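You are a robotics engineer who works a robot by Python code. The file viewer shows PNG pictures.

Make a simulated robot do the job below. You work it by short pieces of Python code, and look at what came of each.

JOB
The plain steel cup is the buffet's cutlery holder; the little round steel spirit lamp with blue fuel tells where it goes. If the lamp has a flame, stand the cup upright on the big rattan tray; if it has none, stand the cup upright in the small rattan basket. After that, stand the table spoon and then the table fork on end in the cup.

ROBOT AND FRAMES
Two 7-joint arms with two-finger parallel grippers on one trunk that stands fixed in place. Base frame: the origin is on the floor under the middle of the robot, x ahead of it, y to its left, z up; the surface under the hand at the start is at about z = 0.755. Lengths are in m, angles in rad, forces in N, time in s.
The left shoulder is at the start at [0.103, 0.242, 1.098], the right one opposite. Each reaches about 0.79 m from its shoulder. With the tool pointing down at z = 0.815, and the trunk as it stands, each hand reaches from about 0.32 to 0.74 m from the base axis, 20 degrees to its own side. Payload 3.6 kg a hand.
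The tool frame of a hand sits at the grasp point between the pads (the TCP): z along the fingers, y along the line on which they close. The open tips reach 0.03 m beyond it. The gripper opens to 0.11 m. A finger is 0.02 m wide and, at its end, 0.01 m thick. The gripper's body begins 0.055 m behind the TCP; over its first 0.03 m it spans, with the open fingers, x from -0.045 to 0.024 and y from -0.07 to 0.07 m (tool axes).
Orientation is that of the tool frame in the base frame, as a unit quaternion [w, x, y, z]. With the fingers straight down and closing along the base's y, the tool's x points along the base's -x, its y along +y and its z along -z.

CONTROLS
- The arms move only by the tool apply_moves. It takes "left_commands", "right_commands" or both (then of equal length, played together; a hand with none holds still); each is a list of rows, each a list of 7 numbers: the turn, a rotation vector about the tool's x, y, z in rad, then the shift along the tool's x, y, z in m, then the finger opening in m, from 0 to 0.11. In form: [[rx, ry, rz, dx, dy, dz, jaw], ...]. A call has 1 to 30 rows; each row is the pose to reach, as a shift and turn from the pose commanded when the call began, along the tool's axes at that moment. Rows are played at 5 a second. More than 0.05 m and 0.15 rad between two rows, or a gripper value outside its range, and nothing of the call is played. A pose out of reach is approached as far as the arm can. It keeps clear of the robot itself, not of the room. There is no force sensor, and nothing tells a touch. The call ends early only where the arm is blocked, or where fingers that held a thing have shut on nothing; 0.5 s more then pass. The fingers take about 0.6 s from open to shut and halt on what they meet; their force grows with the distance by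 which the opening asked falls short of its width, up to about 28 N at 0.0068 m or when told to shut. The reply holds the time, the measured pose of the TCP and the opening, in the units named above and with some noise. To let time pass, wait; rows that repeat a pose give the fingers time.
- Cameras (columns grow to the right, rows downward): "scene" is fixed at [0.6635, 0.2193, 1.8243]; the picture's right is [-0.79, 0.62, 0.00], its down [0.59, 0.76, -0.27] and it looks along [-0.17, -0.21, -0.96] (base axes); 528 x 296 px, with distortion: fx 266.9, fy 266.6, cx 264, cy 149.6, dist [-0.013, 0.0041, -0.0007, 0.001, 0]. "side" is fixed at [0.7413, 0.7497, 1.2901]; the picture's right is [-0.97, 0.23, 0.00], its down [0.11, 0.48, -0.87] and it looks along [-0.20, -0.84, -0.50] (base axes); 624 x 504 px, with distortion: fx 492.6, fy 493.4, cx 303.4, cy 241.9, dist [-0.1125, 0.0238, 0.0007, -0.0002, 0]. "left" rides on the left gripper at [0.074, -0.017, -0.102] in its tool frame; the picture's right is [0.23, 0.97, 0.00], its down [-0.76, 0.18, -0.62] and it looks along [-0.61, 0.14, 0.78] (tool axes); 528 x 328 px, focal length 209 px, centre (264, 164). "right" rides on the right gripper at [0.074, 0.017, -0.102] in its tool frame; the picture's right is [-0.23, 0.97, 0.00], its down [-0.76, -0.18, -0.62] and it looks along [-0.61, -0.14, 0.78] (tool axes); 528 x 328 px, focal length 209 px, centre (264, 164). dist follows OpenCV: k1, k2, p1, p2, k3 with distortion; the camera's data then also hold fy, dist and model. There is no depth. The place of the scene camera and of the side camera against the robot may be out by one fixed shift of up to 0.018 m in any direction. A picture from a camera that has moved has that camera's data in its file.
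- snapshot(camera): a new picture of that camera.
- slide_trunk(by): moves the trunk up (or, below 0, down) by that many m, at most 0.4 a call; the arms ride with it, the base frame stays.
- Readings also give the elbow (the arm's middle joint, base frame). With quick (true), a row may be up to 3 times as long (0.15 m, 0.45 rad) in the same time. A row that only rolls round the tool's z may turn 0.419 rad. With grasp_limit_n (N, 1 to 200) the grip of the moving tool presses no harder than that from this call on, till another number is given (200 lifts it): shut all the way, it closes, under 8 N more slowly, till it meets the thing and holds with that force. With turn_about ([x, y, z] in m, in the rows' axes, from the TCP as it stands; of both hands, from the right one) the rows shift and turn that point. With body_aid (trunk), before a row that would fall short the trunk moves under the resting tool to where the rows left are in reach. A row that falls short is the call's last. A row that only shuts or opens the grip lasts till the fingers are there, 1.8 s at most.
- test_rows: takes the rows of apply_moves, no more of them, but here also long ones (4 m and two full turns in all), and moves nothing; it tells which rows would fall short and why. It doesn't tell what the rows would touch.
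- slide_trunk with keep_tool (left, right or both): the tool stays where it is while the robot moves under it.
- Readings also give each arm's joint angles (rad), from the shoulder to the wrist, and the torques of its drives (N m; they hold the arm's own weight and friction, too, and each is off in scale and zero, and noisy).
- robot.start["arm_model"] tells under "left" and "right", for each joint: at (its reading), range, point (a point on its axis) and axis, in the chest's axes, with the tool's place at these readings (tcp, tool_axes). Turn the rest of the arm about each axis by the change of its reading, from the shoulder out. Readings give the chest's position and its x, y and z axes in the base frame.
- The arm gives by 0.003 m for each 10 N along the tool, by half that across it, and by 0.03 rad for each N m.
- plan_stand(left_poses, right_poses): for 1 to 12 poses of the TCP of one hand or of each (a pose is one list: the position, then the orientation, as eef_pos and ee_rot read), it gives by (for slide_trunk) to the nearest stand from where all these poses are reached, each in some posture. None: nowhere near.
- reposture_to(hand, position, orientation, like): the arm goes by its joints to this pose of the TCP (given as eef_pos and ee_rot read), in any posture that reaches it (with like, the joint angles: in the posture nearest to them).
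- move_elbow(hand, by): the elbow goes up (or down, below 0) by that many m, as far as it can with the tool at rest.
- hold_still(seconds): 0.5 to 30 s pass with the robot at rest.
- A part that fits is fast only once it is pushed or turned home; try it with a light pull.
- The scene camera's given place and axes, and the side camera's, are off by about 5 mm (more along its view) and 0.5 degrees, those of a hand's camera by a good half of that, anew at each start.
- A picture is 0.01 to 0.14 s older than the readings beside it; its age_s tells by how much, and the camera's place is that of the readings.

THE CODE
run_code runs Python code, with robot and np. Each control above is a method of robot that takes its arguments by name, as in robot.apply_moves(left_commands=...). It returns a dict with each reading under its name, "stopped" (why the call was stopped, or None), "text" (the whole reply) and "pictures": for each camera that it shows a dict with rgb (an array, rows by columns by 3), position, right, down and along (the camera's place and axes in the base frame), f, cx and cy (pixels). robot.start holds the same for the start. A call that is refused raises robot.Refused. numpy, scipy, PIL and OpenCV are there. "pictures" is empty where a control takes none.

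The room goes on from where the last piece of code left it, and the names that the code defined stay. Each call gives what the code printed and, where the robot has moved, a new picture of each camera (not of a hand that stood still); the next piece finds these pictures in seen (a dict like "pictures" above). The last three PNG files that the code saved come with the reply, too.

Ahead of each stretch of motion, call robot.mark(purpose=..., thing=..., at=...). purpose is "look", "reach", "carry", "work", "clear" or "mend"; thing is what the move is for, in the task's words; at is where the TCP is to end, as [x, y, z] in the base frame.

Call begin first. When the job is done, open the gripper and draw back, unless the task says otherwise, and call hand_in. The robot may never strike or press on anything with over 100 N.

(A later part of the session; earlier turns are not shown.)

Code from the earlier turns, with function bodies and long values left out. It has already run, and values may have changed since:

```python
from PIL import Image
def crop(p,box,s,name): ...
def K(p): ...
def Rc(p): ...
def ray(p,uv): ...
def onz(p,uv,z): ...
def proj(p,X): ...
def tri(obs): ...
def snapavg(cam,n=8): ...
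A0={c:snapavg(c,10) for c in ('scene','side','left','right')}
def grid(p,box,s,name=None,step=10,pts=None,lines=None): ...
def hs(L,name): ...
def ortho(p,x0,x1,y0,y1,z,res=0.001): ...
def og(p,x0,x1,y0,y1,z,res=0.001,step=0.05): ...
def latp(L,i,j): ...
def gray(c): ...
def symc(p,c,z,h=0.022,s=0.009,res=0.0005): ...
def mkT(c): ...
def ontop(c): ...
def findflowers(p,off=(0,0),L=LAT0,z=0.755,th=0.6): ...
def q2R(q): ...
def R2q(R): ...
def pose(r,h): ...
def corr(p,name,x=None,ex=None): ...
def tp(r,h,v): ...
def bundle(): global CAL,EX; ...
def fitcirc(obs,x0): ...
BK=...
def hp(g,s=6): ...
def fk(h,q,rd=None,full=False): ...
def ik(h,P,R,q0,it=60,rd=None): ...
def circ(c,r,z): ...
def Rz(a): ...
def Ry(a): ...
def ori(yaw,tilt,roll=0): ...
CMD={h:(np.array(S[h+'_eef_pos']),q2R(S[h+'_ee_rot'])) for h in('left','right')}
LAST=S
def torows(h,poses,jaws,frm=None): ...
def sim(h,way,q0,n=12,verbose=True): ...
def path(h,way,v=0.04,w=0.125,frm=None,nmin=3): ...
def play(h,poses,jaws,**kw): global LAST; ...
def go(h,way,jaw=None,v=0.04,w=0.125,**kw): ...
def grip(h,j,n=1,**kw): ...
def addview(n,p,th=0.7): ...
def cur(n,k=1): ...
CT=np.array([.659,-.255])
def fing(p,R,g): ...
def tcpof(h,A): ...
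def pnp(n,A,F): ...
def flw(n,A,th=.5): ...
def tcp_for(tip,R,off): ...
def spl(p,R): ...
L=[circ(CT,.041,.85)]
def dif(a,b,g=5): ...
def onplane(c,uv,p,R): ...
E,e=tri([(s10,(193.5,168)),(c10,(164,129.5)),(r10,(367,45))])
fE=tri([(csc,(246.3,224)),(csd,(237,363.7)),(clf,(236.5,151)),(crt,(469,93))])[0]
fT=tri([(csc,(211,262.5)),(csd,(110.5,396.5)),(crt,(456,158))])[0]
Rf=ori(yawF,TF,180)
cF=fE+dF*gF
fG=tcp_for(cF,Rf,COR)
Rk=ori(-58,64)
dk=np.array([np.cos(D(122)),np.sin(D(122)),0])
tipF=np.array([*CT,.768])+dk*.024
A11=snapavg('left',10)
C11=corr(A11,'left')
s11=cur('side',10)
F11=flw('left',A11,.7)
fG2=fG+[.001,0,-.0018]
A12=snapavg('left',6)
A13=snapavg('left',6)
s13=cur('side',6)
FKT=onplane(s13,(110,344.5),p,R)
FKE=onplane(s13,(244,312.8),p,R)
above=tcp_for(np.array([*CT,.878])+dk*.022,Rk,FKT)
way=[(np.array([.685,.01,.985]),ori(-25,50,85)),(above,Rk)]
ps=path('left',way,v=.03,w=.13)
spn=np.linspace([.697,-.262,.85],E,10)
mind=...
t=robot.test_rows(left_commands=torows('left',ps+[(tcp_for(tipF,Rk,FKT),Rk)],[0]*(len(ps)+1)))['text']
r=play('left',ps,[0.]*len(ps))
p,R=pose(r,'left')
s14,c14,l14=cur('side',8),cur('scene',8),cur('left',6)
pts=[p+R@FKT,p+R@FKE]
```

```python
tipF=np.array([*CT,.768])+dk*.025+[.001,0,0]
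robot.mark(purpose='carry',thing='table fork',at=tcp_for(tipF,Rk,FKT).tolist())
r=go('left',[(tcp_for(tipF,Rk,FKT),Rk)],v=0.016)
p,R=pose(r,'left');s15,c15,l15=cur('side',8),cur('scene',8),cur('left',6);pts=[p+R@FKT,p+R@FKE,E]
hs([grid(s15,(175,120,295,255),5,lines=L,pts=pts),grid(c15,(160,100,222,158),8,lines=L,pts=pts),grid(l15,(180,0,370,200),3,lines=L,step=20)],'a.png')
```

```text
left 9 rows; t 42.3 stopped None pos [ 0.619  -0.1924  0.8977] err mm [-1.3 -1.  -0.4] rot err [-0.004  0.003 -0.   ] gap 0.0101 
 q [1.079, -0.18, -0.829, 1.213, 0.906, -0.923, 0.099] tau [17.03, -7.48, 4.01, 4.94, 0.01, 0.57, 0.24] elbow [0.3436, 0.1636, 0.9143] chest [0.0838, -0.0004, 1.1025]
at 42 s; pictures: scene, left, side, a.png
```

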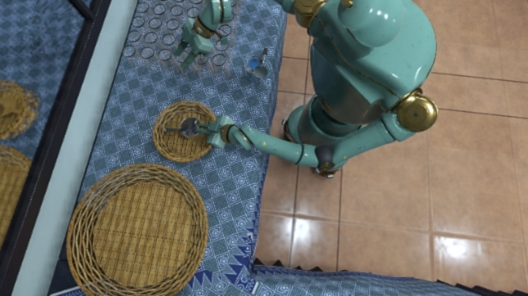

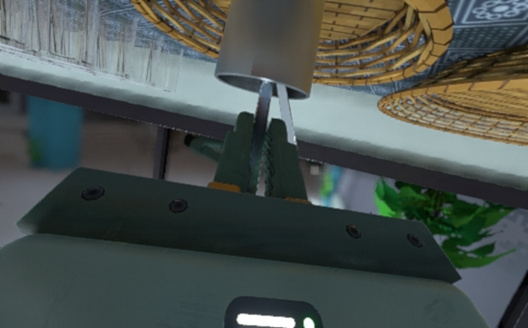

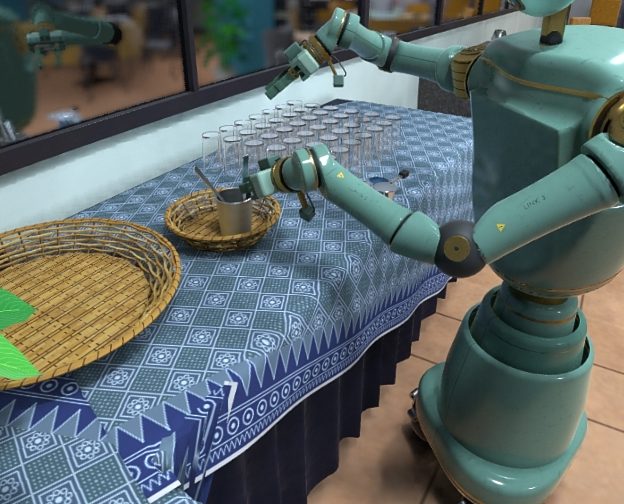

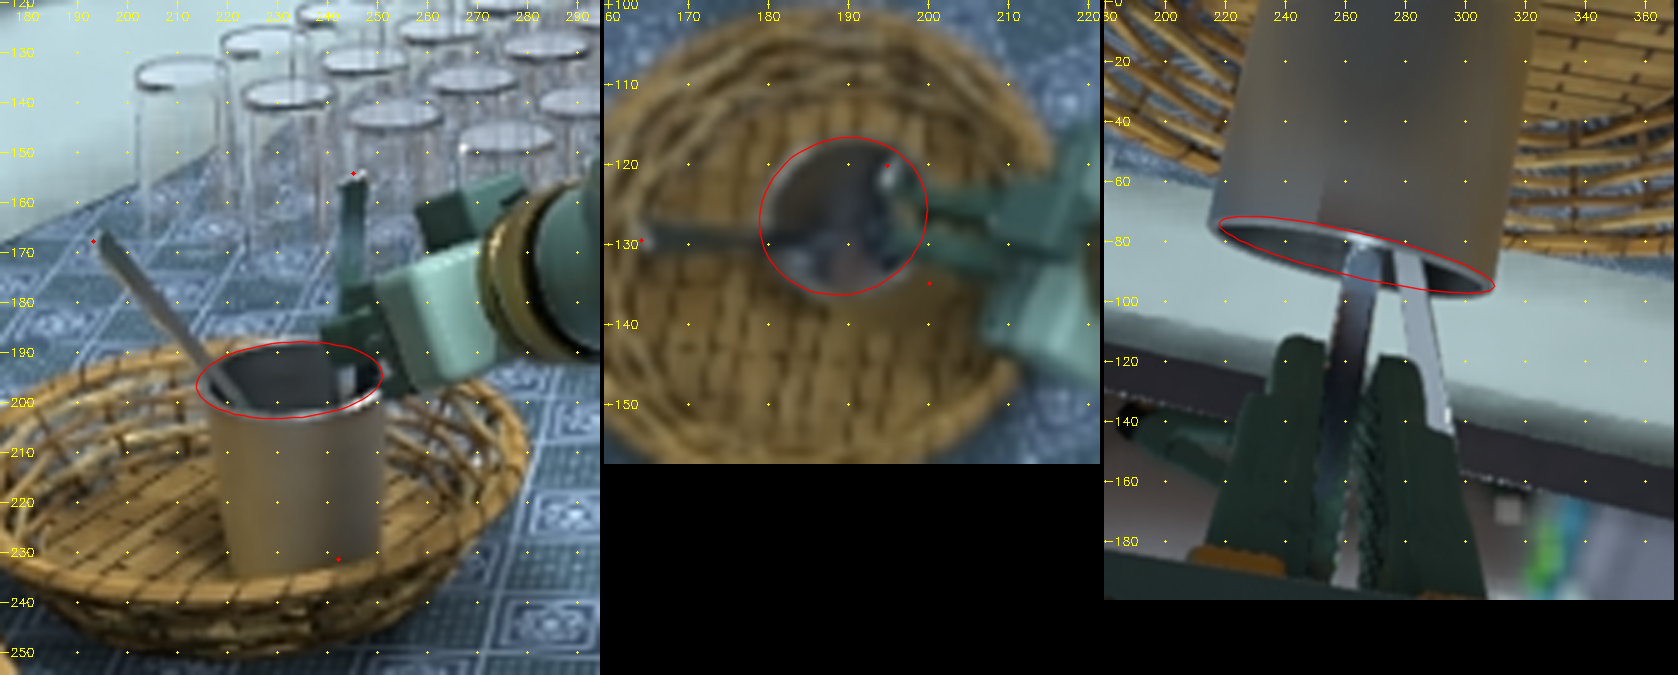

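```python
p0=CMD['left'][0];end=np.array([.56,-.04,1.02])
robot.mark(purpose='clear',thing='table fork',at=end.tolist())
r=grip('left',0.05)
r=go('left',[(p0-Rk[:,2]*.07+[0,0,.005],Rk),(end,ori(-45,55))],v=0.03)
s16,c16,l16,r16=cur('side',8),cur('scene',8),cur('left',6),cur('right',6)
LL=L+[circ(BK,BK[3],BK[2])]
hs([grid(s16,(155,120,295,260),5,lines=LL),grid(c16,(148,95,222,168),9,lines=LL)],'a.png')
hs([np.clip(np.abs(s16['rgb']-A0['side']['rgb'])*3,0,255).astype(np.uint8),np.clip(np.abs(c16['rgb']-A0['scene']['rgb'])*3,0,255).astype(np.uint8)],'b.png')
```

```text
left 1 rows; t 42.9 stopped None pos [ 0.6187 -0.192   0.898 ] err mm [-1.6 -0.6 -0.1] rot err [-0.003  0.005 -0.001] gap 0.0503 
 q [1.079, -0.18, -0.829, 1.216, 0.906, -0.927, 0.103] tau [16.37, -6.63, 3.98, 4.96, 0.12, 0.56, 0.28] elbow [0.3436, 0.1636, 0.9143] chest [0.0837, -0.0004, 1.1025]
left 9 rows; t 45.2 stopped None pos [ 0.5586 -0.0407  1.0222] err mm [-1.4 -0.7  2.2] rot err [-0.001  0.002  0.002] gap 0.0503 
 q [1.145, 0.096, -0.691, 1.941, 1.187, -1.848, 0.892] tau [16.02, -4.28, 4.89, 2.34, -0.19, 0.27, 0.23] elbow [0.3658, 0.2524, 0.9219] chest [0.0837, -0.0003, 1.1025]
at 45 s; pictures: scene, left, side, a.png, b.png
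```

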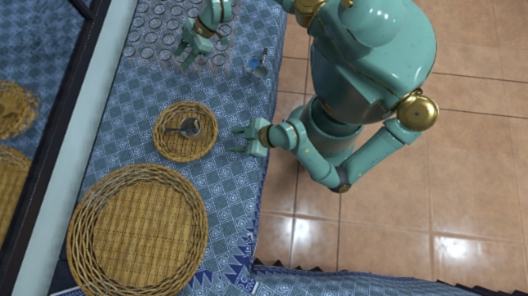

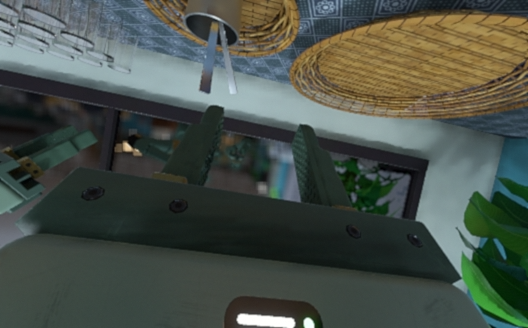

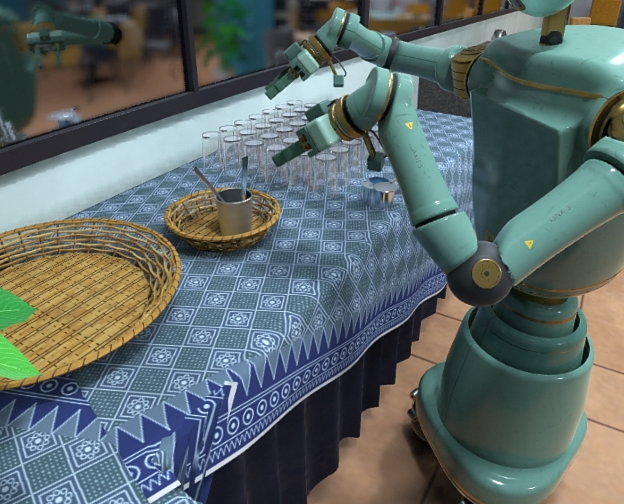

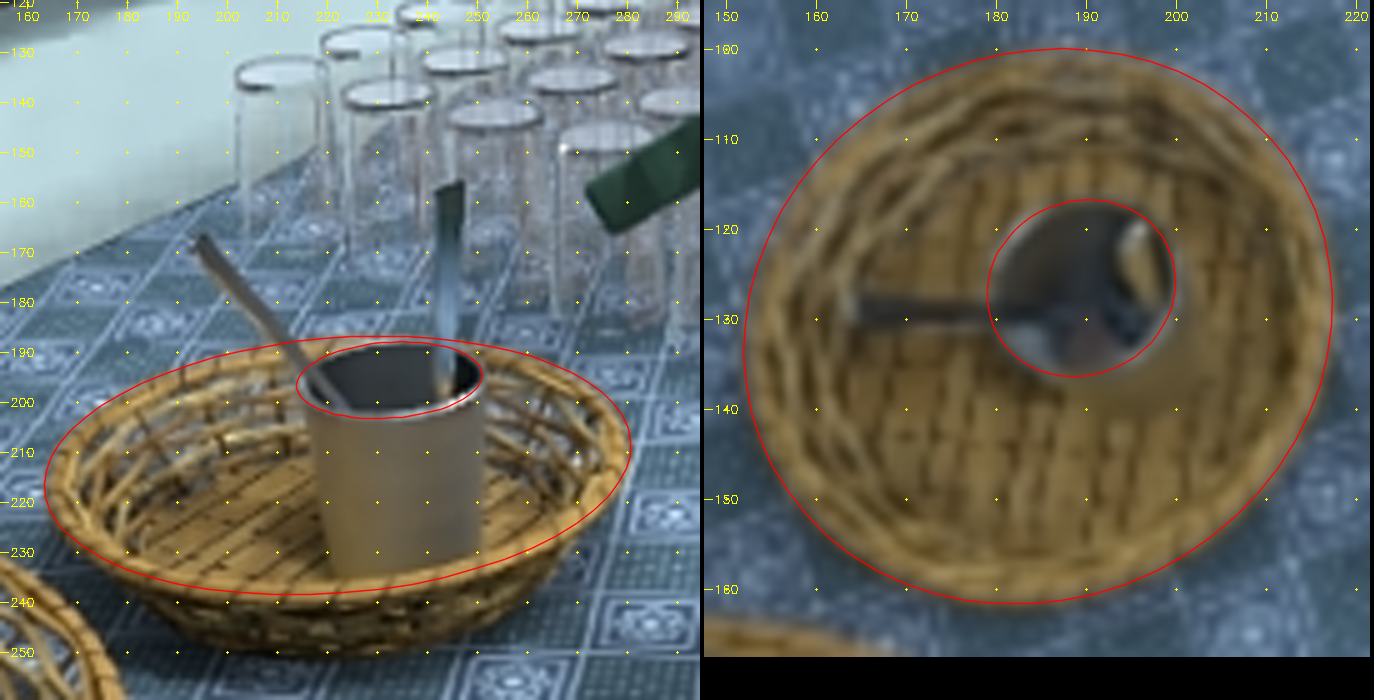

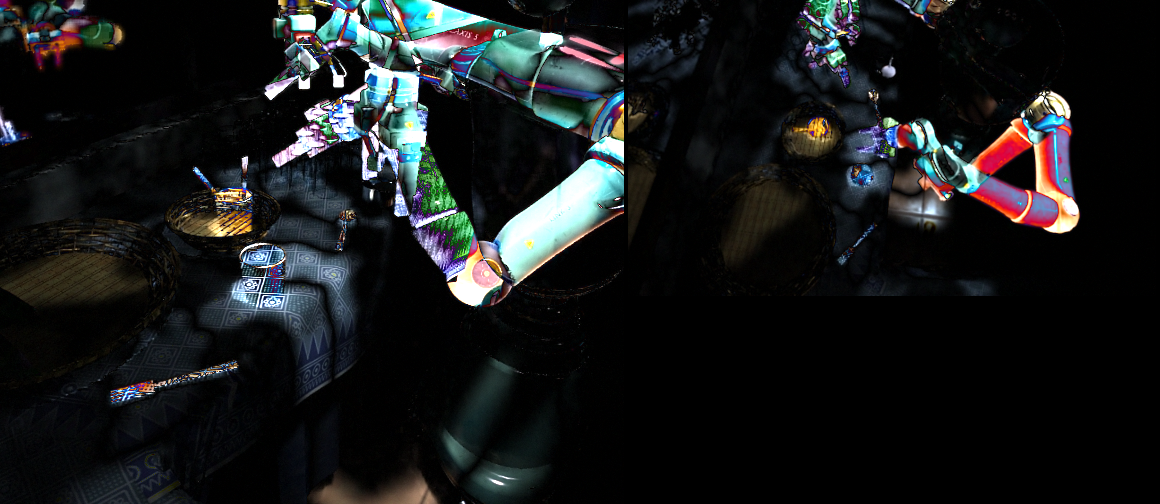

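```python
hs([grid(A0['scene'],(235,42,280,88),8),grid(c16,(235,42,280,88),8),grid(A0['side'],(355,165,415,215),6),grid(s16,(355,165,415,215),6)],'a.png')
for nm,o in(('fork',[(s16,(244.7,156.3)),(c16,(195.5,120)),(l16,(204.5,92))]),('spoon',[(s16,(194,167.3)),(c16,(163.7,128.7)),(l16,(233,93))])):
    X,e=tri(o);print(nm,X.round(3),e,'lean',np.degrees(np.arctan2(np.linalg.norm(X[:2]-CT)-.038,X[2]-.851)).round())
```

```text
fork [ 0.63  -0.21   0.954] [array([ 0.6, -0.3]), array([-0.4,  0.5]), array([-0.8, -0.3])] lean 8.0
spoon [ 0.736 -0.273  0.917] [array([-0.3, -0.1]), array([ 0.2, -0.2]), array([ 0.3, -0.1])] lean 32.0
at 45 s; pictures: a.png
```

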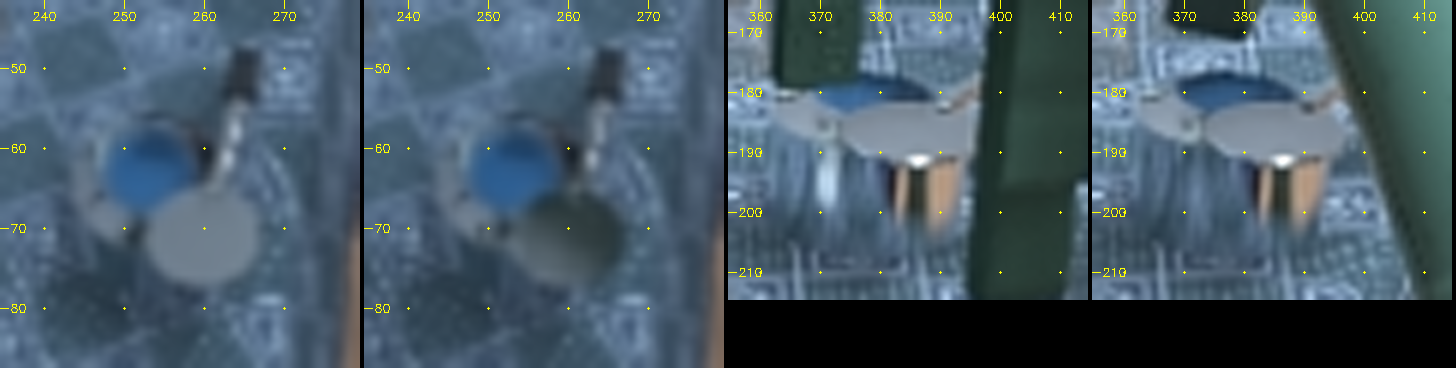

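Request:
hand_in()

```text
Handed in.
```

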